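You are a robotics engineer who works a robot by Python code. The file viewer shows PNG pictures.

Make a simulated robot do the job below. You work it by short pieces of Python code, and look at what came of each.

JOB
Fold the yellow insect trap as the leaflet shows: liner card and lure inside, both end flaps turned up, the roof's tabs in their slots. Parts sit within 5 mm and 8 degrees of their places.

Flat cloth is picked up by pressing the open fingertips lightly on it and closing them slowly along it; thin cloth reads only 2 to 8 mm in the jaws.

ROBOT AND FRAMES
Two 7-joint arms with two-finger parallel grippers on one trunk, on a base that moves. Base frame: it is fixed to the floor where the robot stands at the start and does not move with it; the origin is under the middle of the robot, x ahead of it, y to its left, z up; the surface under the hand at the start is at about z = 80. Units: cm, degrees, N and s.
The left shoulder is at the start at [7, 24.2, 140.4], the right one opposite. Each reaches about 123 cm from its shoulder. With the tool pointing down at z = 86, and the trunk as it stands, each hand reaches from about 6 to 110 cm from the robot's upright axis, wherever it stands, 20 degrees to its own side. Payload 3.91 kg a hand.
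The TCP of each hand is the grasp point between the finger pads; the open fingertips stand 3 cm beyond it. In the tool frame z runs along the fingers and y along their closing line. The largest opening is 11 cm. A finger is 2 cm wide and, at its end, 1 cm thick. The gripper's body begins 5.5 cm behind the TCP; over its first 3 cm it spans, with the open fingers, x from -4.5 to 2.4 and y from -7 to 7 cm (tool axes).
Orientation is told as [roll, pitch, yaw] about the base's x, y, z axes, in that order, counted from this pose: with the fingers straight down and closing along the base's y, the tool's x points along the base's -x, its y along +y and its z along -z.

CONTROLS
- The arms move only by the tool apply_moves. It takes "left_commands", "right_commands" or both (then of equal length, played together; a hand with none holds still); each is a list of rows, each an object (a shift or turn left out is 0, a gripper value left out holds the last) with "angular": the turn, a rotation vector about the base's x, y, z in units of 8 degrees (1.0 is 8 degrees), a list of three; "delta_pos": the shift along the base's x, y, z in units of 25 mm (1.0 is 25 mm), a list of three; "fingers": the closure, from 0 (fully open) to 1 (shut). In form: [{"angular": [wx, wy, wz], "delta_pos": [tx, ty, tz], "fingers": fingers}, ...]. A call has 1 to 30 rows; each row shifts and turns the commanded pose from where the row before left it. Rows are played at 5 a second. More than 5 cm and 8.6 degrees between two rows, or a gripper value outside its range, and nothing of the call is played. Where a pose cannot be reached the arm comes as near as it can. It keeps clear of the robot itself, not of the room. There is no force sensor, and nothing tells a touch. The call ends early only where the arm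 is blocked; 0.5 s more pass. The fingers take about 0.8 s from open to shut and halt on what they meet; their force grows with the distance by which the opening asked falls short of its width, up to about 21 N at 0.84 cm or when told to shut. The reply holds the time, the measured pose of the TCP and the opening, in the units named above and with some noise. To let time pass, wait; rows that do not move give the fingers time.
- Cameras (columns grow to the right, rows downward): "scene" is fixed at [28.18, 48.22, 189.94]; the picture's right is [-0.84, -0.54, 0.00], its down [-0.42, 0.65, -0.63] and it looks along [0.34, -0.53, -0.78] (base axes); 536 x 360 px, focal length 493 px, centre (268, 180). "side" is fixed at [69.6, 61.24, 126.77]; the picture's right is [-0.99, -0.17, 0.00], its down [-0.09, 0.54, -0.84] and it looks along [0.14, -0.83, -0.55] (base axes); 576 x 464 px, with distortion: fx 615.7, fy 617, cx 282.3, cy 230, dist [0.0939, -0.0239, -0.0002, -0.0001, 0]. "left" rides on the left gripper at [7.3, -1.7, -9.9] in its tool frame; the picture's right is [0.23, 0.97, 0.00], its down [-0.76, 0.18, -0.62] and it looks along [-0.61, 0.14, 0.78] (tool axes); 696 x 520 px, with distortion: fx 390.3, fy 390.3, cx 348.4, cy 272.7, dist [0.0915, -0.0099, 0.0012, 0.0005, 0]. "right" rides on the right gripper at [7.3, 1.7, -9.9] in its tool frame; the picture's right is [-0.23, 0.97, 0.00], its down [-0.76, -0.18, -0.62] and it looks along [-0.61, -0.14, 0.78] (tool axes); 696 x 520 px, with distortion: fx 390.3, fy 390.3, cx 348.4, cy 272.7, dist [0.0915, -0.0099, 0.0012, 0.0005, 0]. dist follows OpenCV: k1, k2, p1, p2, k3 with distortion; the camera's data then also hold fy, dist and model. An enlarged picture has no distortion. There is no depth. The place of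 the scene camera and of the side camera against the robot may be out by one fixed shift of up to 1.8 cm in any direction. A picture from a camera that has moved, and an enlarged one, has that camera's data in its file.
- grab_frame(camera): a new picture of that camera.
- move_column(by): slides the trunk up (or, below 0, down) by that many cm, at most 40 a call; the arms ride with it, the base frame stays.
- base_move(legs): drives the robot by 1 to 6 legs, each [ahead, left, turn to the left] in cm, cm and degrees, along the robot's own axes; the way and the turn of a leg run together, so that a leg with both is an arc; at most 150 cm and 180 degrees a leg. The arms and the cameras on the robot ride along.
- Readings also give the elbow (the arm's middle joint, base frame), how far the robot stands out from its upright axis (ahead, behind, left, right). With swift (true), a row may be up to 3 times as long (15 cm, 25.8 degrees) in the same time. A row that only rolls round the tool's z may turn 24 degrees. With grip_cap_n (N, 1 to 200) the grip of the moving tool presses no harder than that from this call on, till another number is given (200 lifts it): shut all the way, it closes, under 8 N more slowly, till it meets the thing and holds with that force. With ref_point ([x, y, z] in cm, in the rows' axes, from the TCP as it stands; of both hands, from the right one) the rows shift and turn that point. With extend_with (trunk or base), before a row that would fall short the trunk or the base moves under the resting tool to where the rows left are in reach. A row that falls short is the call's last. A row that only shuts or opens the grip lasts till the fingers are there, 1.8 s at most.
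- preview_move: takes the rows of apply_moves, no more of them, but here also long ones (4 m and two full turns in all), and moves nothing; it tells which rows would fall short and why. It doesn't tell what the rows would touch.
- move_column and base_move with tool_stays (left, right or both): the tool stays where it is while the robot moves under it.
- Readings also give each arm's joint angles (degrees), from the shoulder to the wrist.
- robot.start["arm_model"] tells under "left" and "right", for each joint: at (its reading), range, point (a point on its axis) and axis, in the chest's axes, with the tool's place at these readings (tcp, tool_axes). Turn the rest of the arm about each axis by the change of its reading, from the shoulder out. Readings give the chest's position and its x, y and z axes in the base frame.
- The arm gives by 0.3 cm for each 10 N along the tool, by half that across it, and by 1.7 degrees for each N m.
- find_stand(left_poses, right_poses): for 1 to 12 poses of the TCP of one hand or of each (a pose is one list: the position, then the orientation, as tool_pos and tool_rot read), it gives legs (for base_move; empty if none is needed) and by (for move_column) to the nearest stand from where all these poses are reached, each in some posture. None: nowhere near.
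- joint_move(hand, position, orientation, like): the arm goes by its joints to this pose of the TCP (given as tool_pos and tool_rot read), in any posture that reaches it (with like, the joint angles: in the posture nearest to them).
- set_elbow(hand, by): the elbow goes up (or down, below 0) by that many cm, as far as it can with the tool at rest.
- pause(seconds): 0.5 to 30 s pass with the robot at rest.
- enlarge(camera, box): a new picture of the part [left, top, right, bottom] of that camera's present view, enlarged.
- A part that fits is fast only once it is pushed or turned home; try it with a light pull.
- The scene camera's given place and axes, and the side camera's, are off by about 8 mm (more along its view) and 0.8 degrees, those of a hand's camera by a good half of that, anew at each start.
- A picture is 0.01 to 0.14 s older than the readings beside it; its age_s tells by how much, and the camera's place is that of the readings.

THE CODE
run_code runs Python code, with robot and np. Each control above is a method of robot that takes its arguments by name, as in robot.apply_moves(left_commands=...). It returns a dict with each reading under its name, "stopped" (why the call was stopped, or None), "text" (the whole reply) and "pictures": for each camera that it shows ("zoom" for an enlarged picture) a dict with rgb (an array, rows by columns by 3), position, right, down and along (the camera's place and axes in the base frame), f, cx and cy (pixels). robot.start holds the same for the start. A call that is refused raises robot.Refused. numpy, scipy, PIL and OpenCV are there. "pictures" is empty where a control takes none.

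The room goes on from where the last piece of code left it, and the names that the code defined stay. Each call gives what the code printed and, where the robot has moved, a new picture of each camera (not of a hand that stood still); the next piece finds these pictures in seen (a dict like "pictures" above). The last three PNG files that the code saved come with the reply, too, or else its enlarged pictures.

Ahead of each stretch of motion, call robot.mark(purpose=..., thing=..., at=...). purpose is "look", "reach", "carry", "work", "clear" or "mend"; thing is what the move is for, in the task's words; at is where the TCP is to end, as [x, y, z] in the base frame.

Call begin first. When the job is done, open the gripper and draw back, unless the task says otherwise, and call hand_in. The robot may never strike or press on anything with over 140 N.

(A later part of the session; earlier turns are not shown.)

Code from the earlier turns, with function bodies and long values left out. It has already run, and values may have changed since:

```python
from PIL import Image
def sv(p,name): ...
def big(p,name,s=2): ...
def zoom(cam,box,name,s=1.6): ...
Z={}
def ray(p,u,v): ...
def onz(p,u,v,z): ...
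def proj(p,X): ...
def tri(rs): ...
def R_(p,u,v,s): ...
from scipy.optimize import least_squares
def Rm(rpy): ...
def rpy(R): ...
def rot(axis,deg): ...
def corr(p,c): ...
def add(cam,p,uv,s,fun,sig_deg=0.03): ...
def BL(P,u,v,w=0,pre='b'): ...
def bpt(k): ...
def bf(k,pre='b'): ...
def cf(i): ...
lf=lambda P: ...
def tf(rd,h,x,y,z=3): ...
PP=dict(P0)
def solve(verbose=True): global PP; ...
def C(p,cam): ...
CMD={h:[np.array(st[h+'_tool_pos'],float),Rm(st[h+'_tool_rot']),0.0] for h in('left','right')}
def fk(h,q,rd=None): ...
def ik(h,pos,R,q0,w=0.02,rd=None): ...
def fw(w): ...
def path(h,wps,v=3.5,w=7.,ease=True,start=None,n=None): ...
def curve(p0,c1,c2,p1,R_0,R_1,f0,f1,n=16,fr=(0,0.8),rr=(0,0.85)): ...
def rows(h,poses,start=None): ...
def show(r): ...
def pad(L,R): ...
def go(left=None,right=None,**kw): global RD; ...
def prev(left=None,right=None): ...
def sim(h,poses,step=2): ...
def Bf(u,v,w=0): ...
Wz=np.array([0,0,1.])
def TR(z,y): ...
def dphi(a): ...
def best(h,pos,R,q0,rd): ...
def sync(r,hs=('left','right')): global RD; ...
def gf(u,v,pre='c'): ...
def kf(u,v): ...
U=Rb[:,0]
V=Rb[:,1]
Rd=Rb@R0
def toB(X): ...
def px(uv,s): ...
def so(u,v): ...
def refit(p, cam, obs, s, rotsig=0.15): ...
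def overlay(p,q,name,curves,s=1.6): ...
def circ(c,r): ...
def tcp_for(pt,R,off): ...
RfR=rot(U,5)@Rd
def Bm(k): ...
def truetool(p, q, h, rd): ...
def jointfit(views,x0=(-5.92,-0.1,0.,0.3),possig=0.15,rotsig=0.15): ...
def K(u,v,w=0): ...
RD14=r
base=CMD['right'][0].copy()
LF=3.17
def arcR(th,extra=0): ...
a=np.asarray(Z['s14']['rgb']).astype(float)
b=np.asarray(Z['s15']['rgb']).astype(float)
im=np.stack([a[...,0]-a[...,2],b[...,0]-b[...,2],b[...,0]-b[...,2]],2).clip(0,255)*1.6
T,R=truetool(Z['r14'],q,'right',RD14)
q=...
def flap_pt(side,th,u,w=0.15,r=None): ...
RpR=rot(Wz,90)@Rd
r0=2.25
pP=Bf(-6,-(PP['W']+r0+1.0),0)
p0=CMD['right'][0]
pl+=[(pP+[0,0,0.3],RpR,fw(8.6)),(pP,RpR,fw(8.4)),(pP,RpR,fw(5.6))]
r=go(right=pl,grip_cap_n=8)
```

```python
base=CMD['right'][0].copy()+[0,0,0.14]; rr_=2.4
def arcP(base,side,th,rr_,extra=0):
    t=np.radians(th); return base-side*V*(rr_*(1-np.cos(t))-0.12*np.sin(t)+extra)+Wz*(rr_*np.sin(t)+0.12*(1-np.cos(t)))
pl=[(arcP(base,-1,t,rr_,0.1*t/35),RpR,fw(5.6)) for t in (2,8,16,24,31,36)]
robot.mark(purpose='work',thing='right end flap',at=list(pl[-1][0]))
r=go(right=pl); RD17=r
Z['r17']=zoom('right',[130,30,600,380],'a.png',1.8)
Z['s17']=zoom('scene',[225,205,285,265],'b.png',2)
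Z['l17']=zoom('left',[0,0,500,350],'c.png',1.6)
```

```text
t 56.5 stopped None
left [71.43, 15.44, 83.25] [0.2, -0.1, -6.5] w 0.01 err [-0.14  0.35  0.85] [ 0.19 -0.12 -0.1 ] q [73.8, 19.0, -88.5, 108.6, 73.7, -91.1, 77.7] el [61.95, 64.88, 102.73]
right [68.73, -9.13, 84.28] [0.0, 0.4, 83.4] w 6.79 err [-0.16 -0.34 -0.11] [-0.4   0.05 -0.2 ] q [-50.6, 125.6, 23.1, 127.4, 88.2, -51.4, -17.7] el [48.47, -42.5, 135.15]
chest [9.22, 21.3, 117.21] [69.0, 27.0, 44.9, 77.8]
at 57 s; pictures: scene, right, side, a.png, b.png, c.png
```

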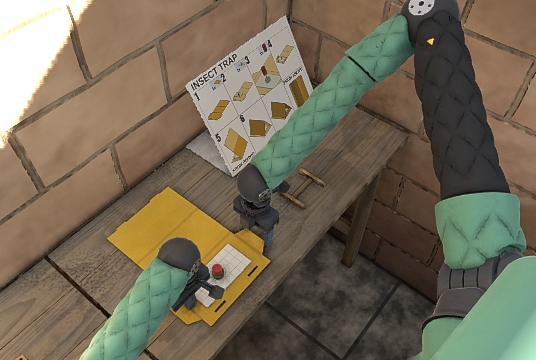

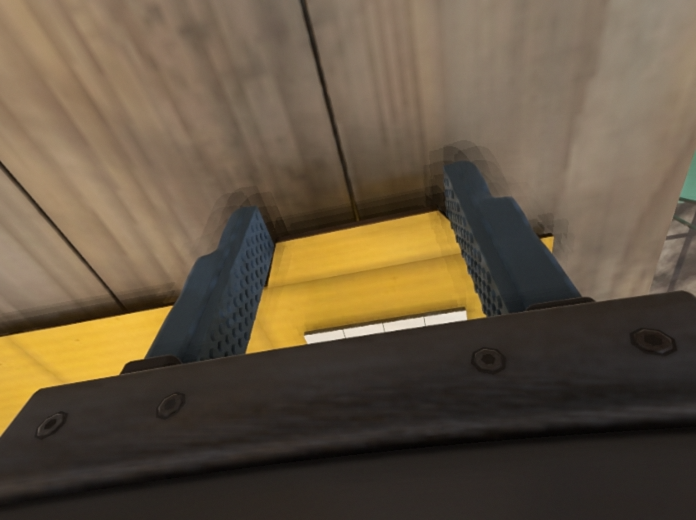

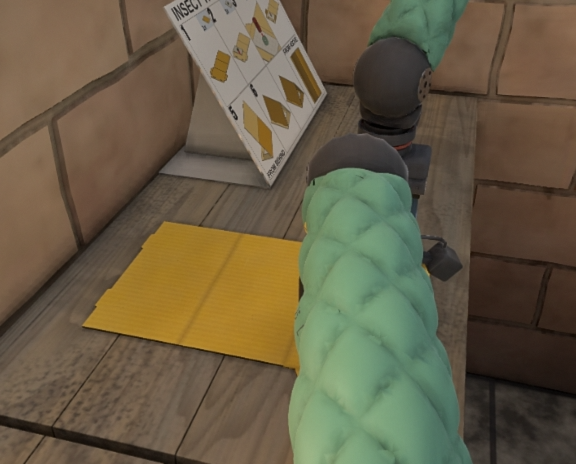

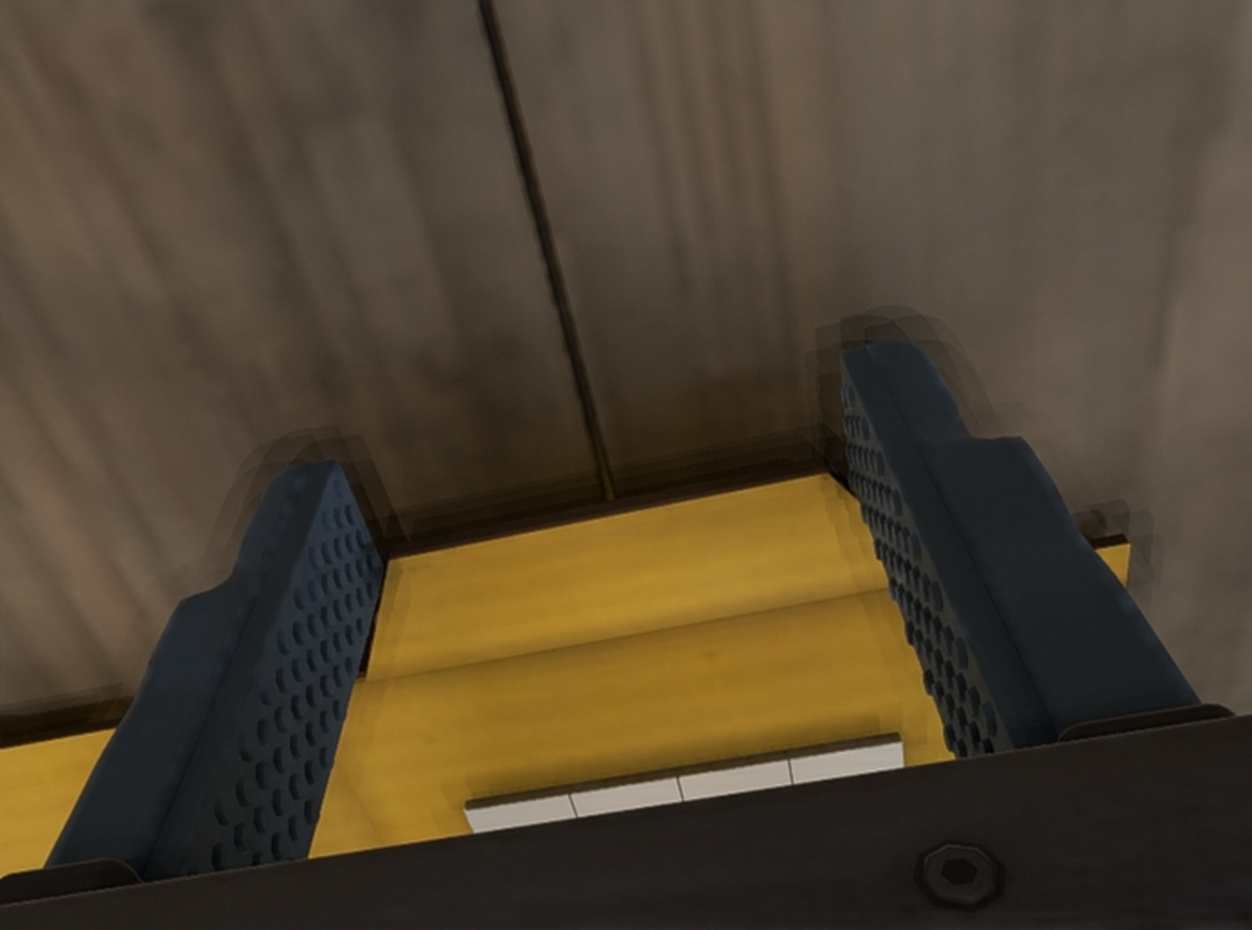

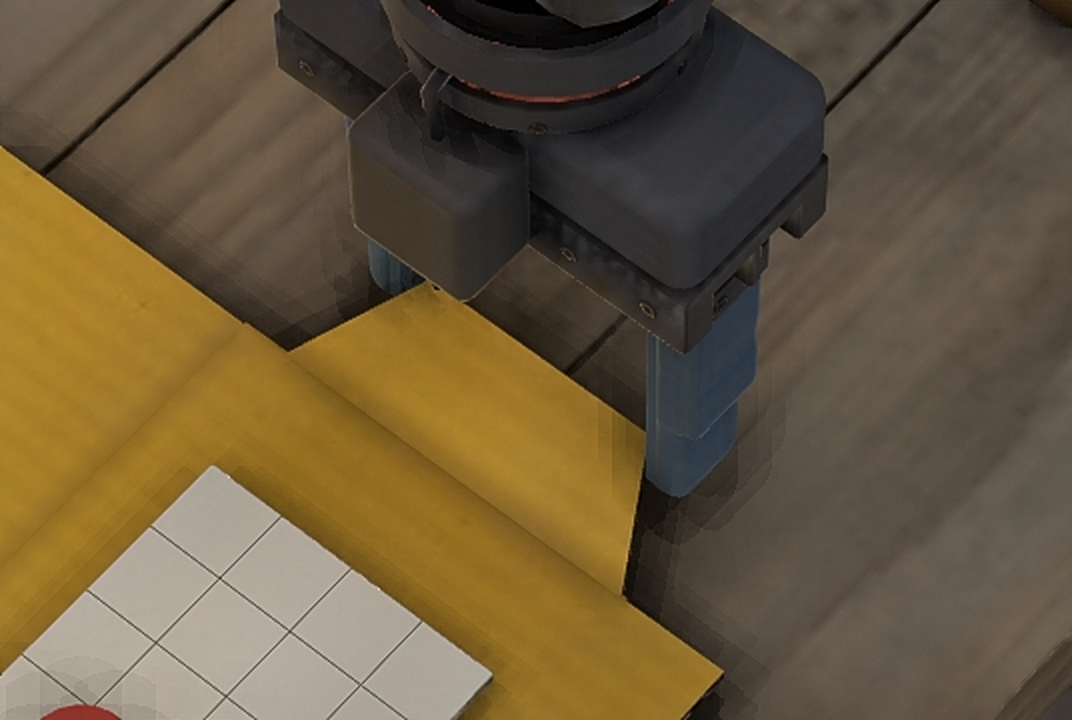

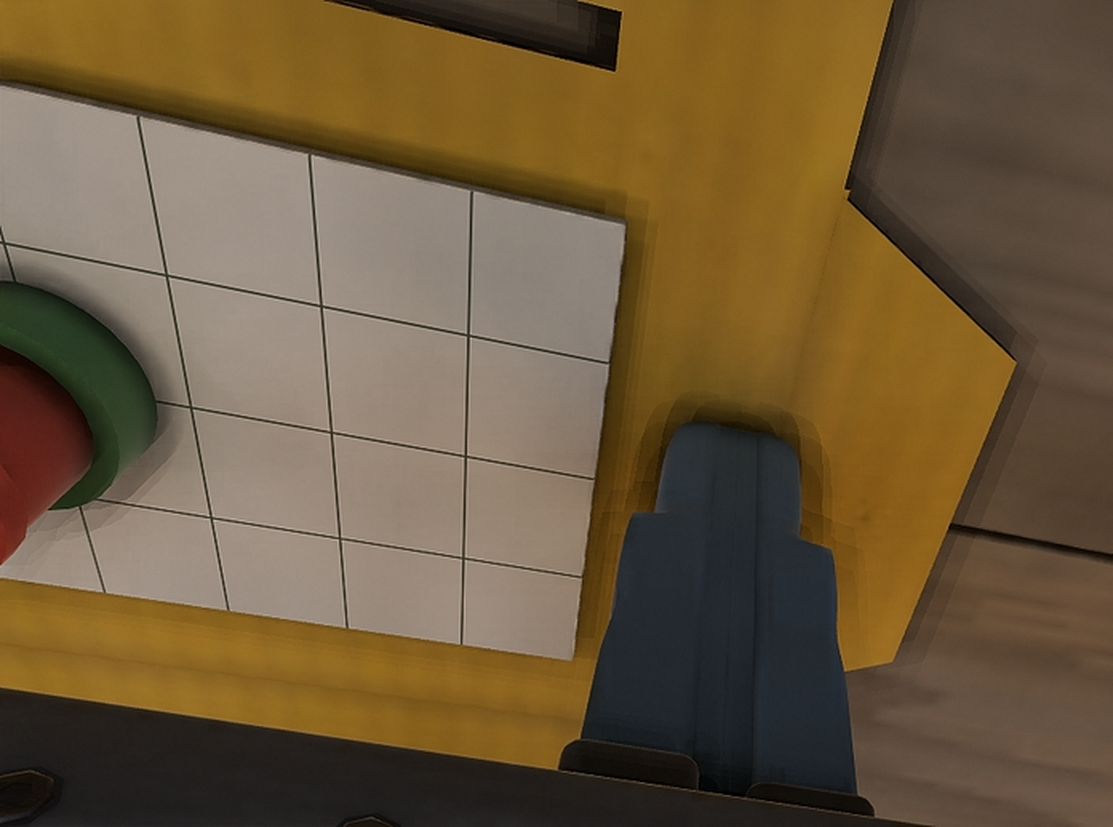

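```python
pl=[(arcP(base,-1,t,rr_,e),RpR,fw(5.6)) for t,e in ((38,.22),(43,.3),(50,.3),(57,.3),(63,.3),(66,.3))]
robot.mark(purpose='work',thing='right end flap',at=list(pl[-1][0]))
r=go(right=pl); RD18=r
Z['r18']=zoom('right',[130,30,600,380],'a.png',1.8)
Z['s18']=zoom('scene',[225,205,285,265],'b.png',2)
```

```text
t 58.5 stopped None
left [71.45, 15.44, 83.24] [0.2, -0.2, -6.4] w 0.01 err [-0.12  0.35  0.84] [ 0.18 -0.22 -0.  ] q [73.7, 18.9, -88.6, 108.5, 73.6, -91.0, 77.8] el [61.93, 64.95, 102.81]
right [68.89, -7.71, 85.23] [0.3, 0.1, 83.5] w 5.62 err [-0.12 -0.04  0.01] [-0.07  0.31 -0.1 ] q [-51.1, 126.2, 24.9, 127.7, 89.1, -52.0, -17.0] el [49.17, -41.83, 135.59]
chest [9.27, 21.61, 117.37] [69.0, 27.0, 44.9, 77.3]
at 59 s; pictures: scene, right, side, a.png, b.png
```

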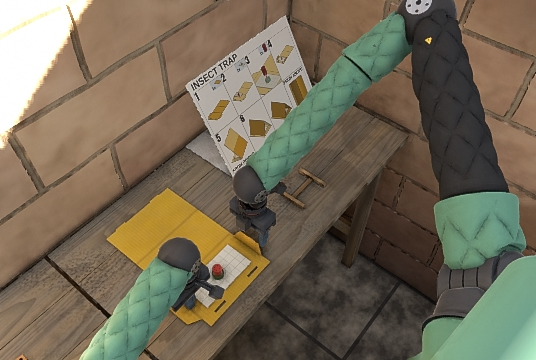

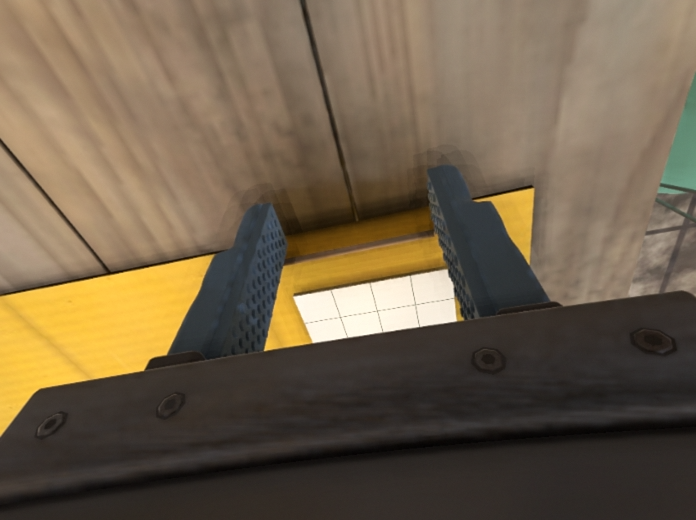

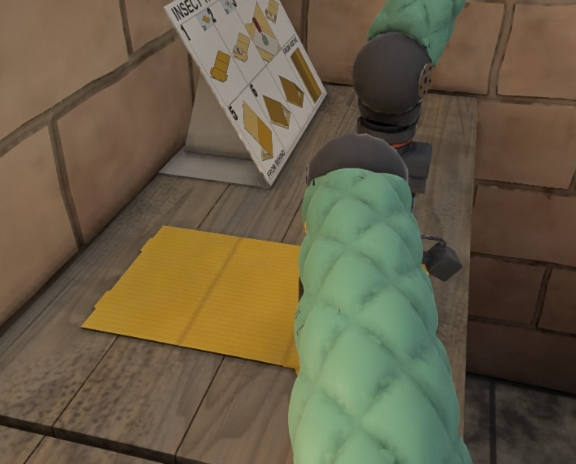

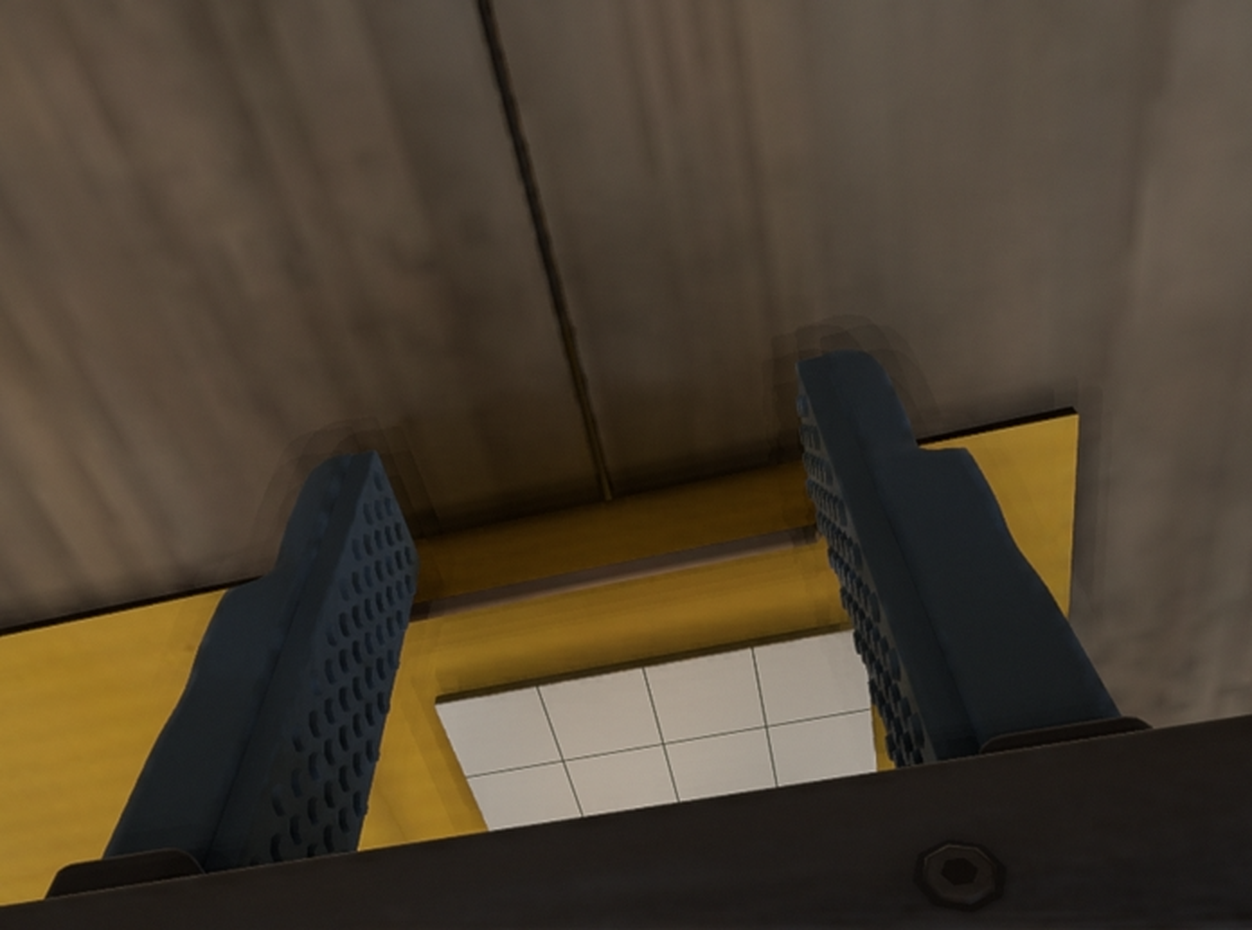

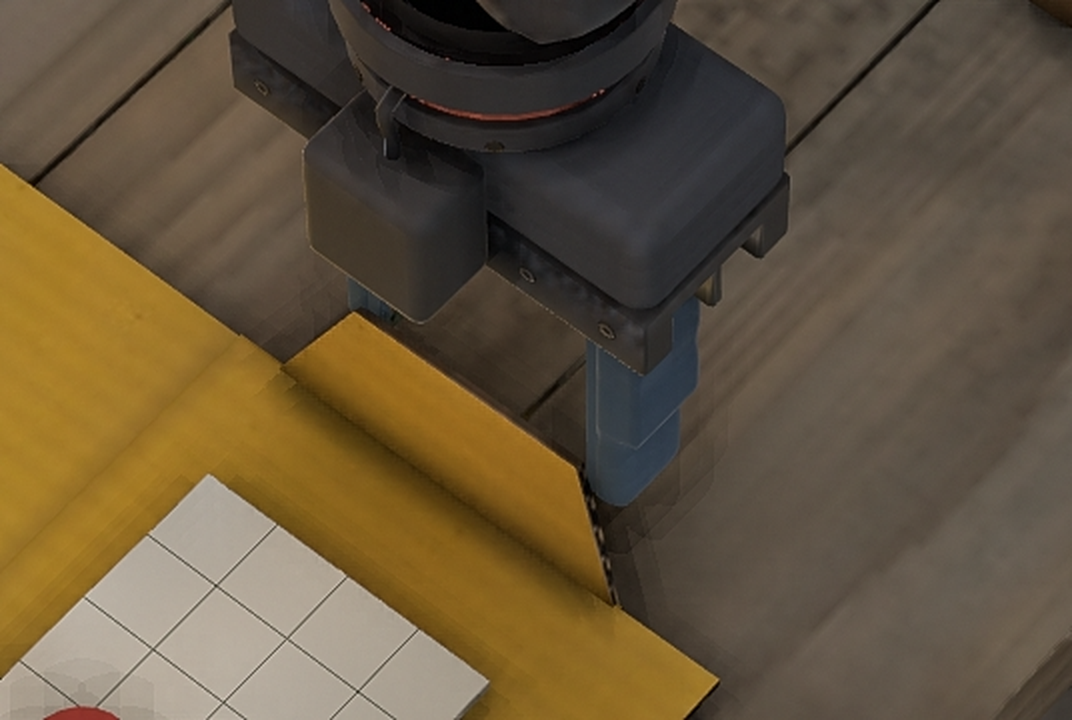

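```python
ST=dict(du=0.,dv=0.,dp=0.,thR=80.,thL=0.,t1=0.,t2=0.,cu=-5.96,cv=0.21,ca=-0.28,pit=0.,dw=0.)
def W_(s,u,v,w):
    # floor frame (w from mid-plane) -> base
    a=np.radians(s['dp']);b=np.radians(s['pit'])
    u,w=u*np.cos(b)-w*np.sin(b),u*np.sin(b)+w*np.cos(b)
    return Bf(s['du']+u*np.cos(a)-v*np.sin(a),s['dv']+u*np.sin(a)+v*np.cos(a),w-0.15+s['dw'])
def PT(s,spec):
    k=spec[0]
    if k=='F': return W_(s,spec[1],spec[2],spec[3] if len(spec)>3 else 0.15)
    if k=='B': return W_(s,*bpt(spec[1])(PP),0.15)
    if k in 'RL':
        t=np.radians(s['th'+k]);sd=1 if k=='L' else -1;u,r,w=spec[1:]
        return W_(s,u,sd*(PP['W']+r*np.cos(t)-w*np.sin(t)),r*np.sin(t)+w*np.cos(t))
    if k=='K':
        a=np.radians(s['ca']);u=spec[1]*PP['cw']/4;v=spec[2]*PP['cl']/8
        return W_(s,s['cu']+u*np.cos(a)-v*np.sin(a),s['cv']+u*np.sin(a)+v*np.cos(a),0.45+(spec[3] if len(spec)>3 else 0))
    t1=np.radians(s['t1']);t2=t1+np.radians(s['t2']);d,v,w=spec[1:]
    if k=='1': return W_(s,d*np.cos(t1)-w*np.sin(t1),v,d*np.sin(t1)+w*np.cos(t1))
    if k=='2': return W_(s,PP['L1']*np.cos(t1)+d*np.cos(t2)-w*np.sin(t2),v,PP['L1']*np.sin(t1)+d*np.sin(t2)+w*np.cos(t2))
def fitst(views,free,upd=True):
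    q0=[C(p,cam) for p,cam,obs,s in views]; n=len(free)
    def f(x):
        s_=dict(ST);s_.update(zip(free,x[:n]));r=[(x[:n]-np.array([ST[k] for k in free]))/100]
        for i,(p,cam,obs,s) in enumerate(views):
            c=x[n+6*i:n+6*i+6];q=corr(q0[i],c); hand=cam in('left','right')
            r+=[(proj(q,[PT(s_,o[0]) for o in obs])-np.array([px(o[1],s) for o in obs])).ravel()/0.8,c[:3]/(0.15 if hand else 0.02),c[3:]/(0.25 if hand else 0.01)]
        return np.concatenate(r)
    so_=least_squares(f,np.concatenate([[ST[k] for k in free],np.zeros(6*len(views))]));x=so_.x
    sd=np.sqrt(np.diag(np.linalg.pinv(so_.jac.T@so_.jac)))
    print({k:(round(float(x[i]),2),round(float(sd[i]),2)) for i,k in enumerate(free)},'rms',round(np.sqrt(np.mean(so_.fun**2)),2),[x[n+6*i:n+6*i+6] for i in range(len(views)) if views[i][1] in('left','right')])
    if upd: ST.update(zip(free,map(float,x[:n])))
    return [corr(q0[i],x[n+6*i:n+6*i+6]) for i in range(len(views))]
fh=PP['fh'];f0=-PP['ft0'];f1=-PP['ft1']
qs,qr=fitst([(Z['s18'],'scene',[(('B','nearR'),(720,680)),(('K',4,-8),(209,474)),(('K',-4,-8),(489,682)),(('K',0,-6),(287,638)),(('K',2,-4),(154,648)),(('R',f0,fh,.15),(356,312)),(('R',f1,fh,.15),(577,467))],2),
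 (Z['r18'],'right',[(('B','nearR'),(1078,415)),(('K',4,-8),(435,704)),(('K',2,-8),(538,686)),(('K',0,-8),(644,667)),(('K',-2,-8),(752,649)),(('K',0,-6),(664,744)),(('K',-2,-6),(766,726))],1.8)],['du','dv','dp','thR'])
T,R=truetool(Z['r18'],qr,'right',RD18); print('finger inner tip edge',toB(T+R@[-1,0,3]), 'flap outer top',toB(PT(ST,('R',-6,fh,-.15))),'hinge',toB(PT(ST,('R',-6,0,0))))
```

```text
{'du': (0.21, 0.04), 'dv': (0.13, 0.04), 'dp': (0.08, 0.15), 'thR': (75.54, 0.63)} rms 0.49 [array([-0.09, -0.09, -0.13,  0.02, -0.04, -0.03])]
finger inner tip edge [ -6.1  -12.     2.03] flap outer top [ -5.77 -11.88   2.88] hinge [ -5.78 -10.94  -0.15]
at 59 s; pictures: none, as the robot has not moved
```

```python
pb=CMD['right'][0].copy()
def push_v(th,h): t=np.radians(th); return h/np.tan(t)+0.15/np.sin(t)   # outward offset of outer face from hinge at height h
d=(12.0-10.94)-push_v(97,2.18); print(d)
pl=path('right',[(pb+d*V+0.15*U,None,None)],v=0.45)
pl+=path('right',[(pb+(d-1.0)*V+0.15*U,None,None)],v=0.5,start=pl[-1])
pl.insert(4,pl[3]) if False else None
robot.mark(purpose='work',thing='right end flap',at=list(pb+d*V))
n1=len(path('right',[(pb+d*V+0.15*U,None,None)],v=0.45))
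r=go(right=pl[:n1]); RD19=r
Z['s19']=zoom('scene',[225,205,285,265],'a.png',2)
r=go(right=pl[n1:]); RD20=r
Z['s20']=zoom('scene',[225,205,285,265],'b.png',2)
Z['r20']=zoom('right',[130,30,600,380],'c.png',1.8)
```

```text
1.176543868949505
t 59.7 stopped None
left [71.45, 15.43, 83.24] [0.2, -0.1, -6.4] w 0.01 err [-0.12  0.34  0.84] [ 0.19 -0.12 -0.  ] q [73.7, 18.9, -88.6, 108.5, 73.6, -91.1, 77.8] el [61.93, 64.95, 102.81]
right [69.36, -6.56, 85.28] [0.3, 0.2, 83.5] w 5.64 err [ 0.07 -0.04  0.06] [-0.17  0.32 -0.1 ] q [-51.9, 127.7, 25.9, 127.4, 89.4, -51.6, -16.0] el [50.14, -41.16, 135.92]
chest [9.31, 21.61, 117.37] [69.0, 27.0, 44.9, 76.3]
t 60.7 stopped None
left [71.45, 15.43, 83.24] [0.2, -0.2, -6.4] w 0.01 err [-0.12  0.34  0.84] [ 0.18 -0.22 -0.  ] q [73.7, 18.9, -88.6, 108.5, 73.6, -91.1, 77.8] el [61.93, 64.95, 102.81]
right [69.22, -7.55, 85.22] [0.2, 0.0, 83.4] w 5.64 err [ 0.04 -0.04 -0.  ] [ 0.02  0.2  -0.2 ] q [-51.3, 126.6, 25.1, 127.4, 89.2, -51.8, -16.9] el [49.14, -41.66, 135.69]
chest [9.31, 21.61, 117.37] [69.0, 27.0, 44.8, 77.1]
at 61 s; pictures: scene, side, a.png, b.png, c.png
```

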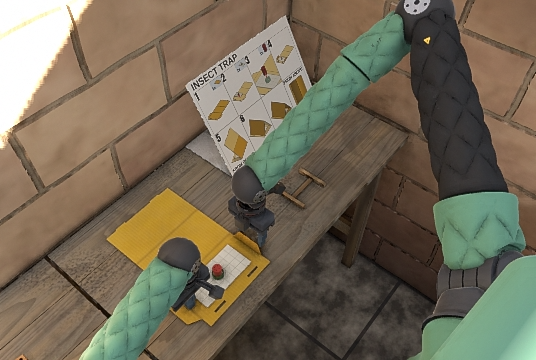

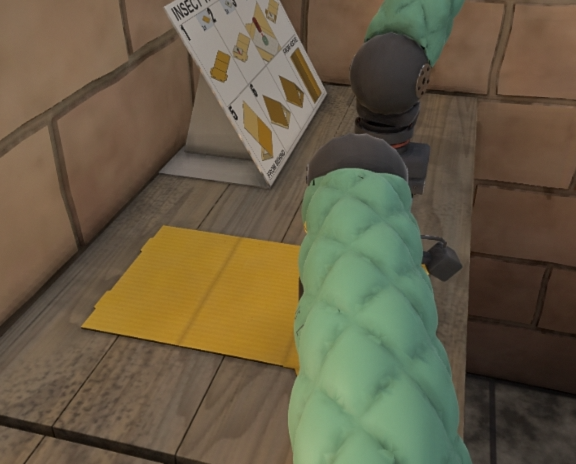

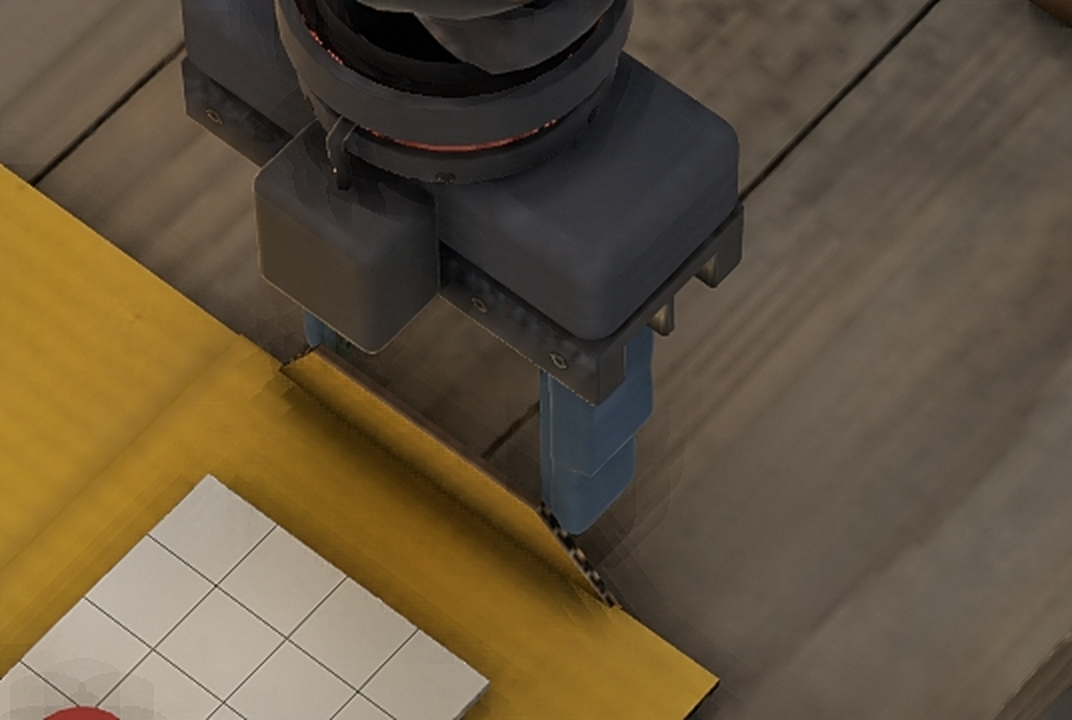

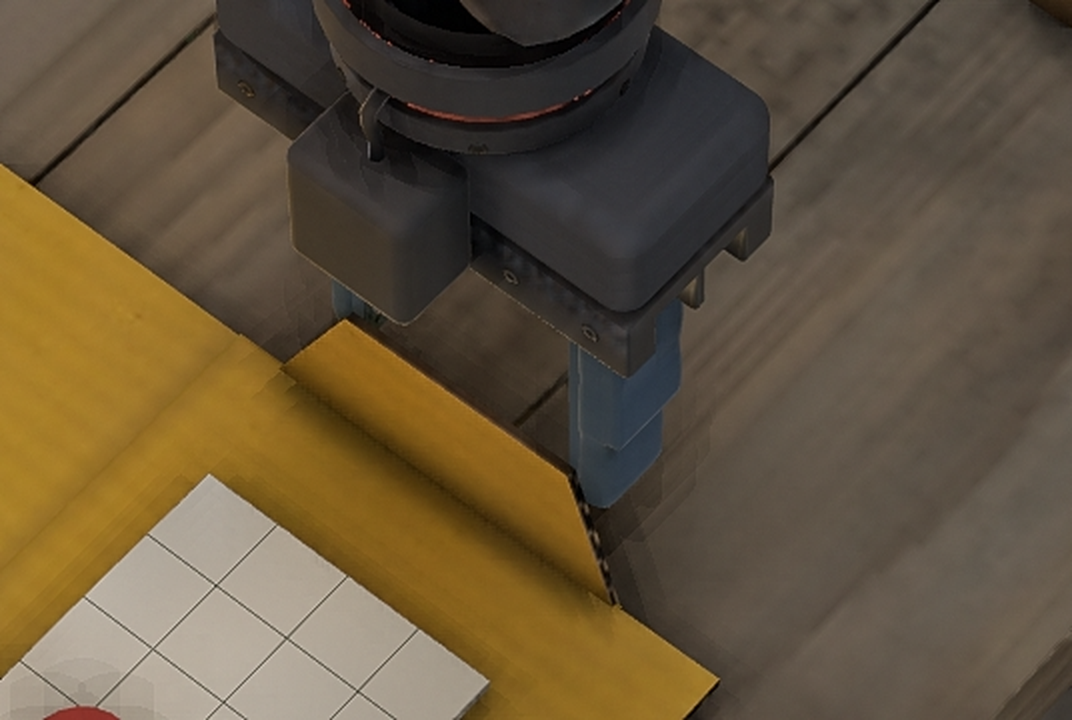

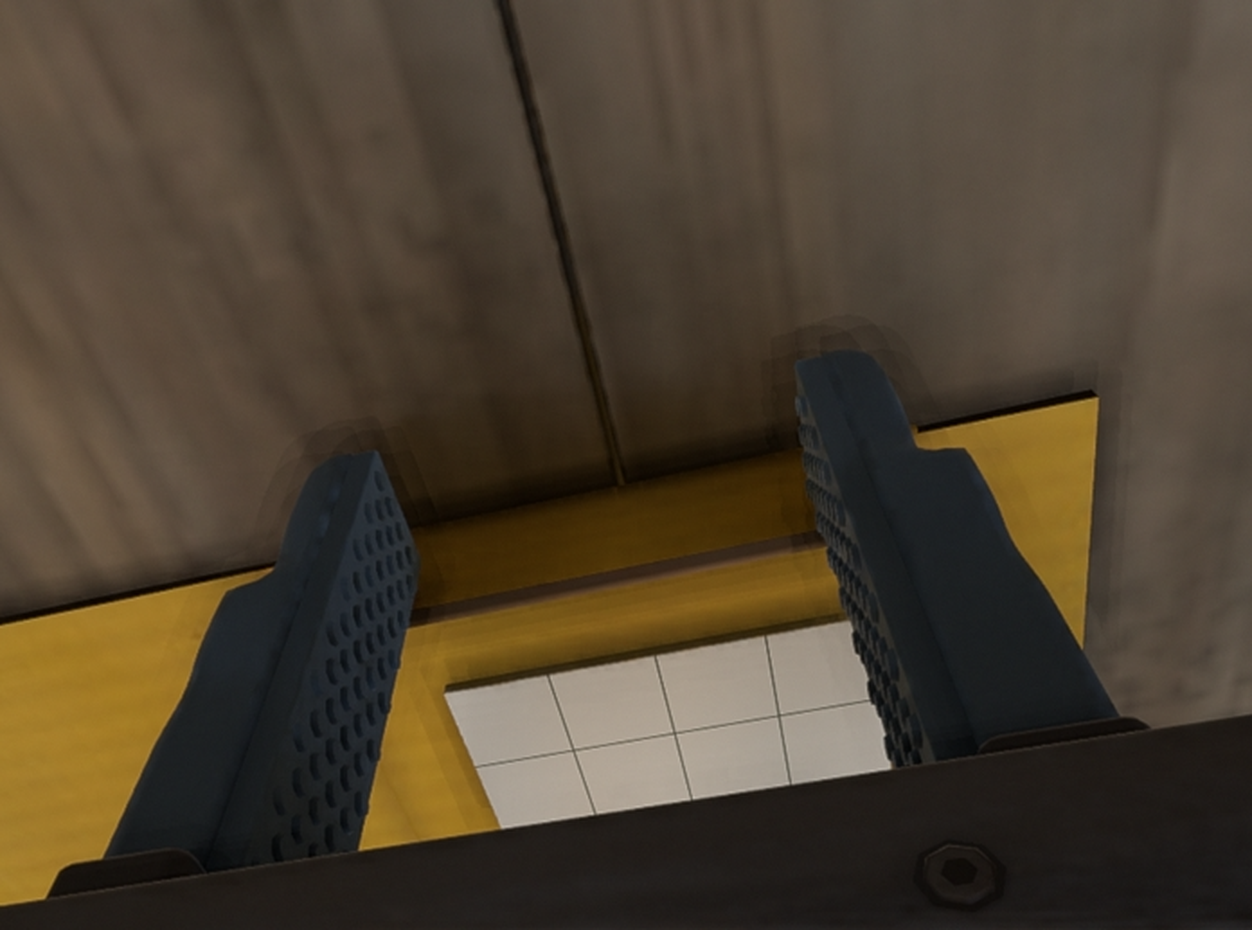

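```python
fitst([(Z['s19'],'scene',[(('R',f0,fh,.15),(313,351)),(('R',f1,fh,.15),(535,508))],2)],['thR'])
fitst([(Z['s20'],'scene',[(('R',f0,fh,.15),(345,320)),(('R',f1,fh,.15),(567,475))],2)],['thR'])
pt=CMD['right'][0]-1.0*V
robot.mark(purpose='work',thing='right end flap',at=list(pt))
r=go(right=path('right',[(pt,None,None)],v=0.5)); RD21=r
Z['s21']=zoom('scene',[225,205,285,265],'b.png',2)
Z['r21']=zoom('right',[130,30,600,380],'c.png',1.8)
```

```text
{'thR': (99.76, 0.7)} rms 0.54 []
{'thR': (81.33, 0.79)} rms 0.53 []
t 61.6 stopped None
left [71.45, 15.43, 83.24] [0.2, -0.2, -6.4] w 0.01 err [-0.12  0.34  0.84] [ 0.18 -0.22 -0.  ] q [73.7, 18.9, -88.6, 108.5, 73.5, -91.1, 77.8] el [61.93, 64.95, 102.81]
right [69.22, -8.52, 85.29] [0.2, 0.0, 83.4] w 5.65 err [ 0.15 -0.02  0.07] [ 0.02  0.2  -0.2 ] q [-50.7, 125.5, 24.3, 127.3, 89.2, -52.0, -18.0] el [48.65, -42.29, 135.63]
chest [9.3, 21.6, 117.37] [69.0, 27.0, 44.8, 77.7]
at 62 s; pictures: scene, right, side, b.png, c.png
```

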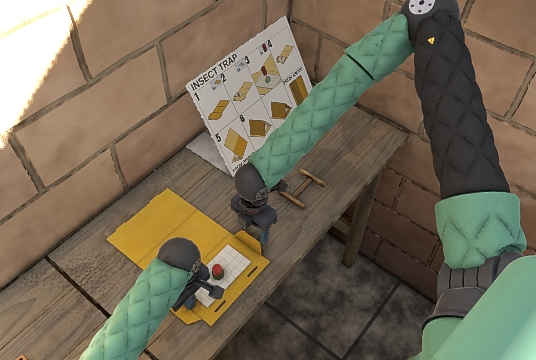

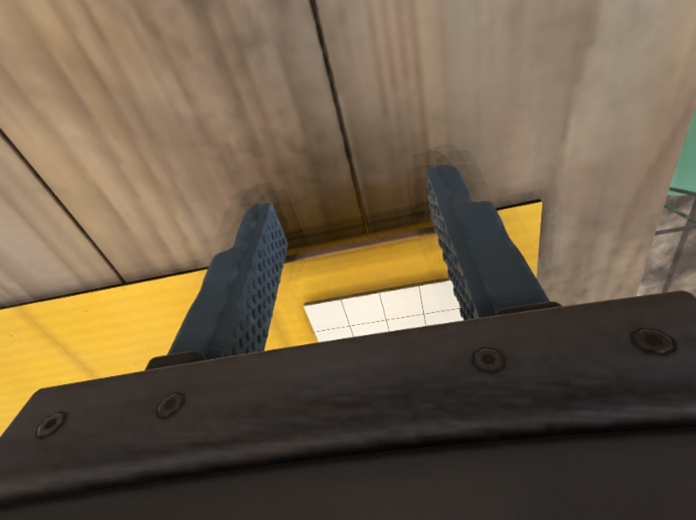

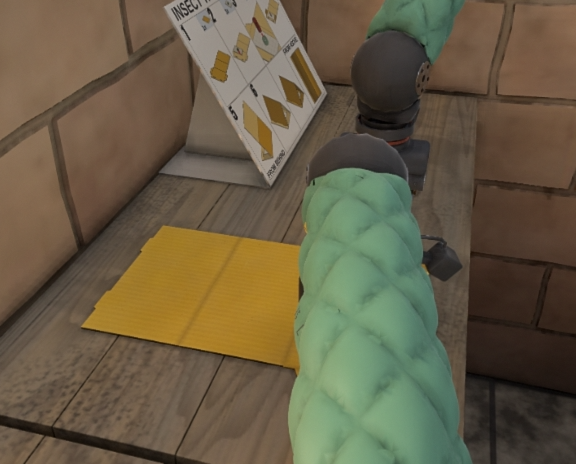

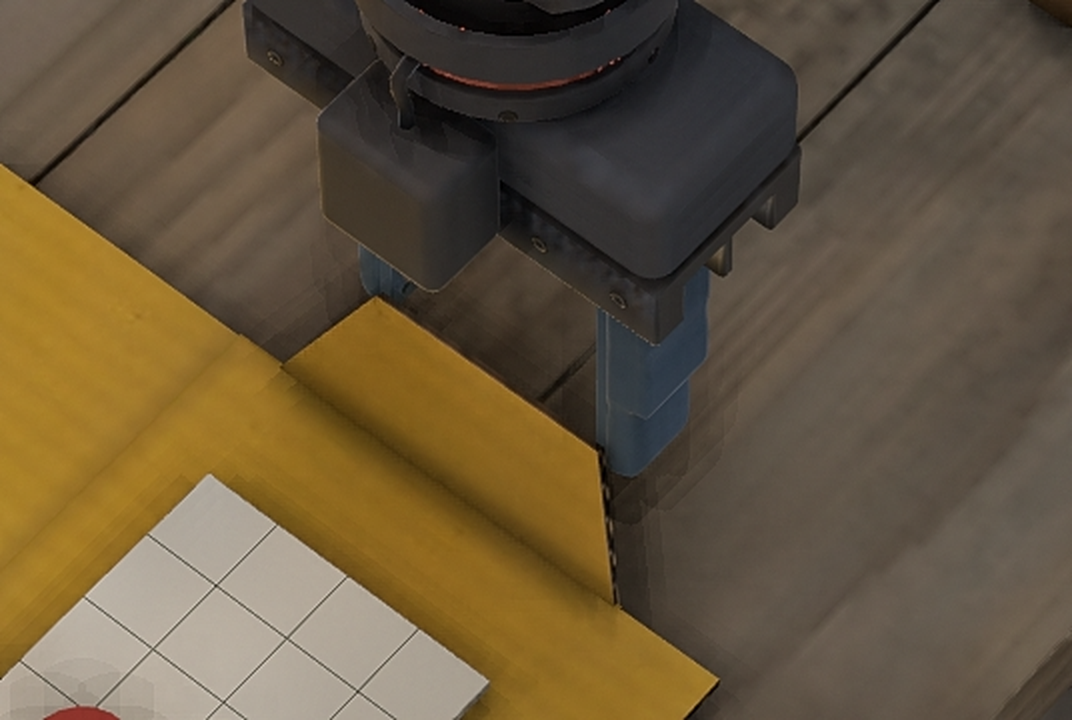

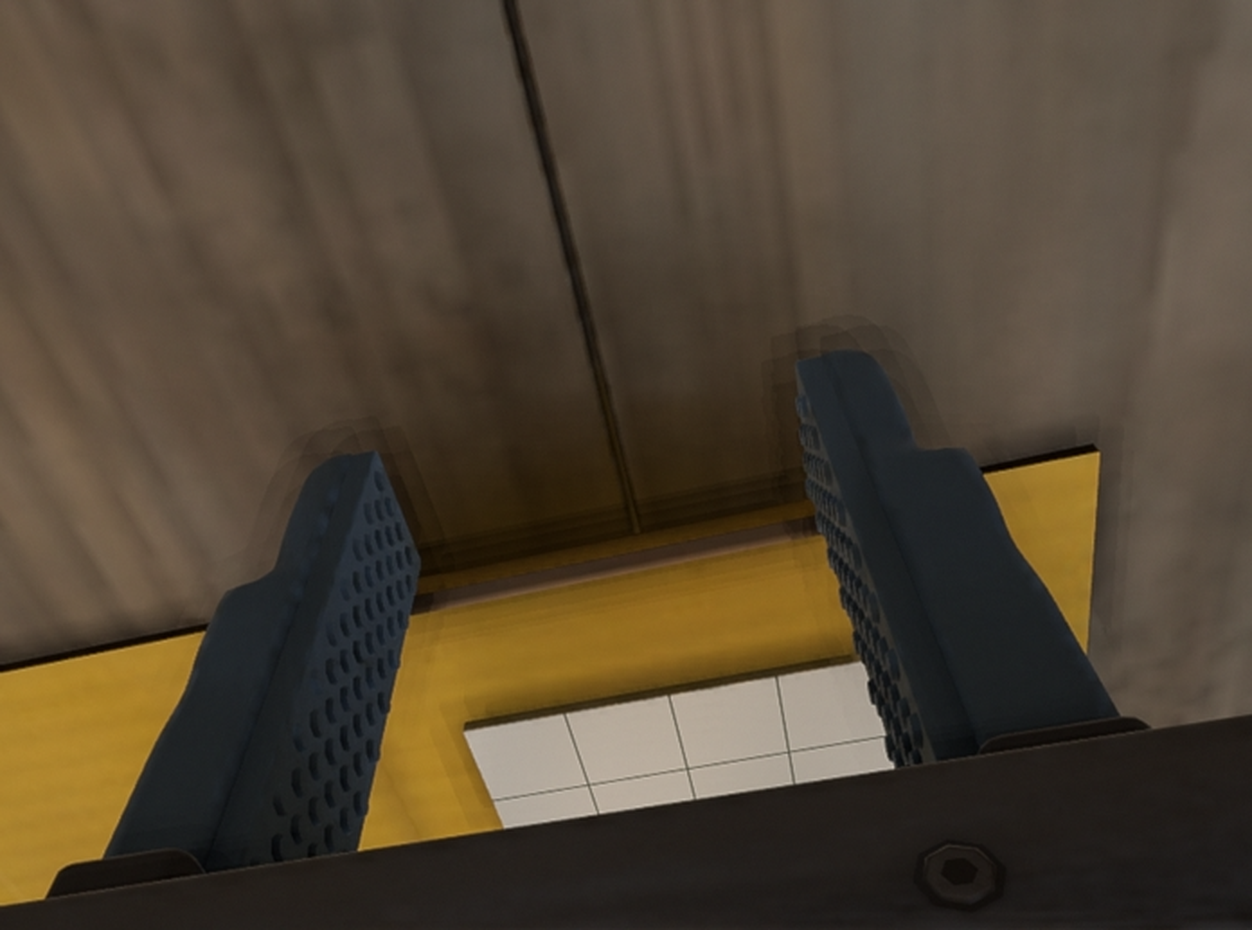

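```python
qs,qr=fitst([(Z['s21'],'scene',[(('R',f0,fh,.15),(376,296)),(('R',f1,fh,.15),(597,451))],2),
 (Z['r21'],'right',[(('B','nearR'),(1099,452)),(('K',4,-8),(464,729)),(('K',2,-8),(566,713)),(('K',0,-8),(670,695)),(('K',-2,-8),(777,677)),(('K',0,-6),(688,769)),(('K',-2,-6),(790,751))],1.8)],['thR'])
T,R=truetool(Z['r21'],qr,'right',RD21); print('finger inner tip edge',toB(T+R@[-1,0,3]), 'flap outer top',toB(PT(ST,('R',-6,fh,-.15))))
qs,qr=fitst([(Z['s20'],'scene',[(('R',f0,fh,.15),(345,320)),(('R',f1,fh,.15),(567,475))],2),
 (Z['r20'],'right',[(('B','nearR'),(1098,398)),(('K',4,-8),(445,692)),(('K',2,-8),(549,674)),(('K',0,-8),(656,656)),(('K',-2,-8),(766,636)),(('K',0,-6),(676,733)),(('K',-2,-6),(779,716))],1.8)],['thR'])
T,R=truetool(Z['r20'],qr,'right',RD20); print('finger inner tip edge',toB(T+R@[-1,0,3]), 'flap outer top',toB(PT(ST,('R',-6,fh,-.15))))
zoom('right',[255,215,335,285],'a.png',1.5); zoom('scene',[250,228,270,250],'b.png',1.5)
```

```text
{'thR': (62.55, 1.0)} rms 0.58 [array([-0.2 , -0.1 , -0.02,  0.07, -0.18, -0.01])]
finger inner tip edge [ -5.76 -12.74   1.99] flap outer top [ -5.77 -12.53   2.59]
{'thR': (81.33, 0.79)} rms 0.47 [array([-0.08, -0.1 , -0.01,  0.06, -0.05,  0.02])]
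finger inner tip edge [ -5.83 -11.75   2.03] flap outer top [ -5.77 -11.57   2.96]
at 62 s; pictures: a.png, b.png
```

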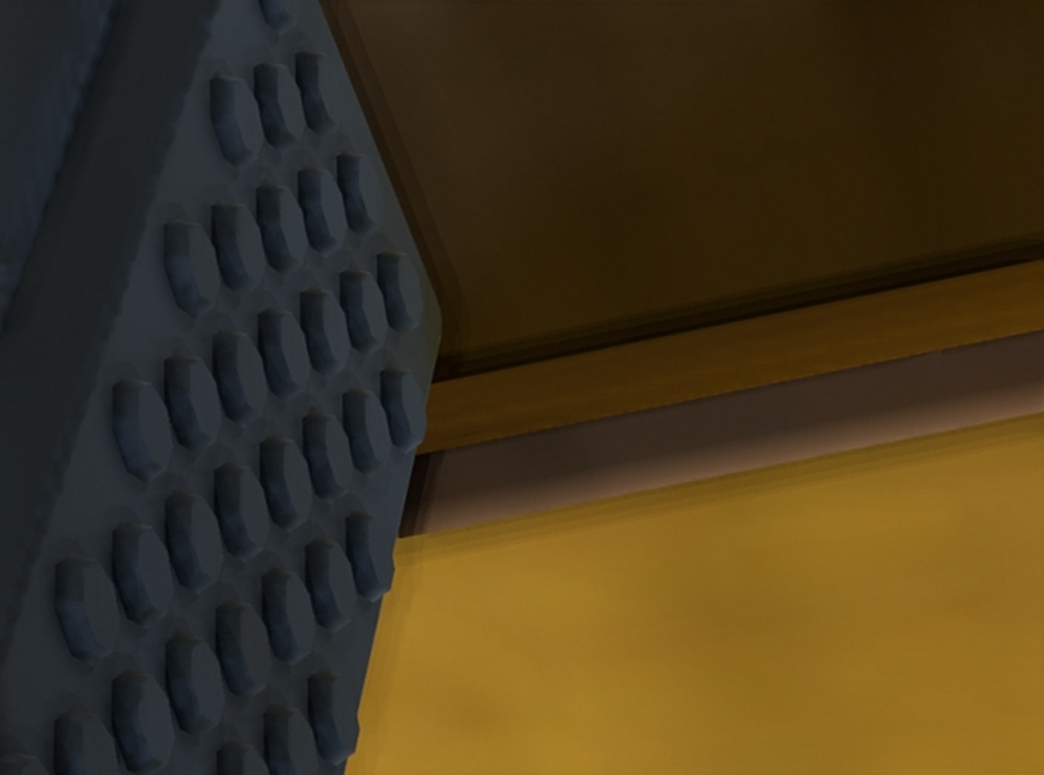

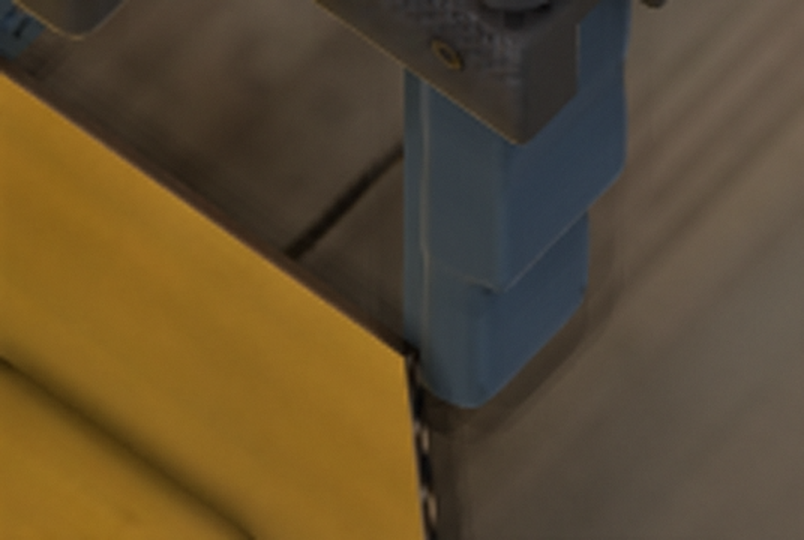

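```python
p0=CMD['right'][0].copy()
pin=p0+2.76*V+[0,0,-0.64]
robot.mark(purpose='work',thing='right end flap',at=list(pin))
r=go(right=path('right',[(p0+1.6*V+[0,0,-0.45],None,fw(4.6)),(pin,None,fw(4.0))],v=0.6),grip_cap_n=8); RD22=r
Z['s22']=zoom('scene',[225,205,285,265],'a.png',2)
Z['r22']=zoom('right',[130,30,600,380],'c.png',1.8)
```

```text
t 63.7 stopped None
left [71.45, 15.43, 83.24] [0.2, -0.2, -6.4] w 0.01 err [-0.12  0.34  0.84] [ 0.18 -0.22 -0.  ] q [73.7, 18.9, -88.6, 108.5, 73.6, -91.1, 77.8] el [61.93, 64.95, 102.81]
right [69.31, -5.7, 84.61] [0.1, -0.2, 83.5] w 4.09 err [-0.07  0.06  0.03] [ 0.21  0.08 -0.1 ] q [-53.0, 128.7, 26.3, 127.2, 89.0, -50.4, -14.9] el [51.02, -39.88, 136.03]
chest [9.31, 21.63, 117.37] [69.0, 27.0, 44.9, 75.7]
at 64 s; pictures: scene, right, side, a.png, c.png
```

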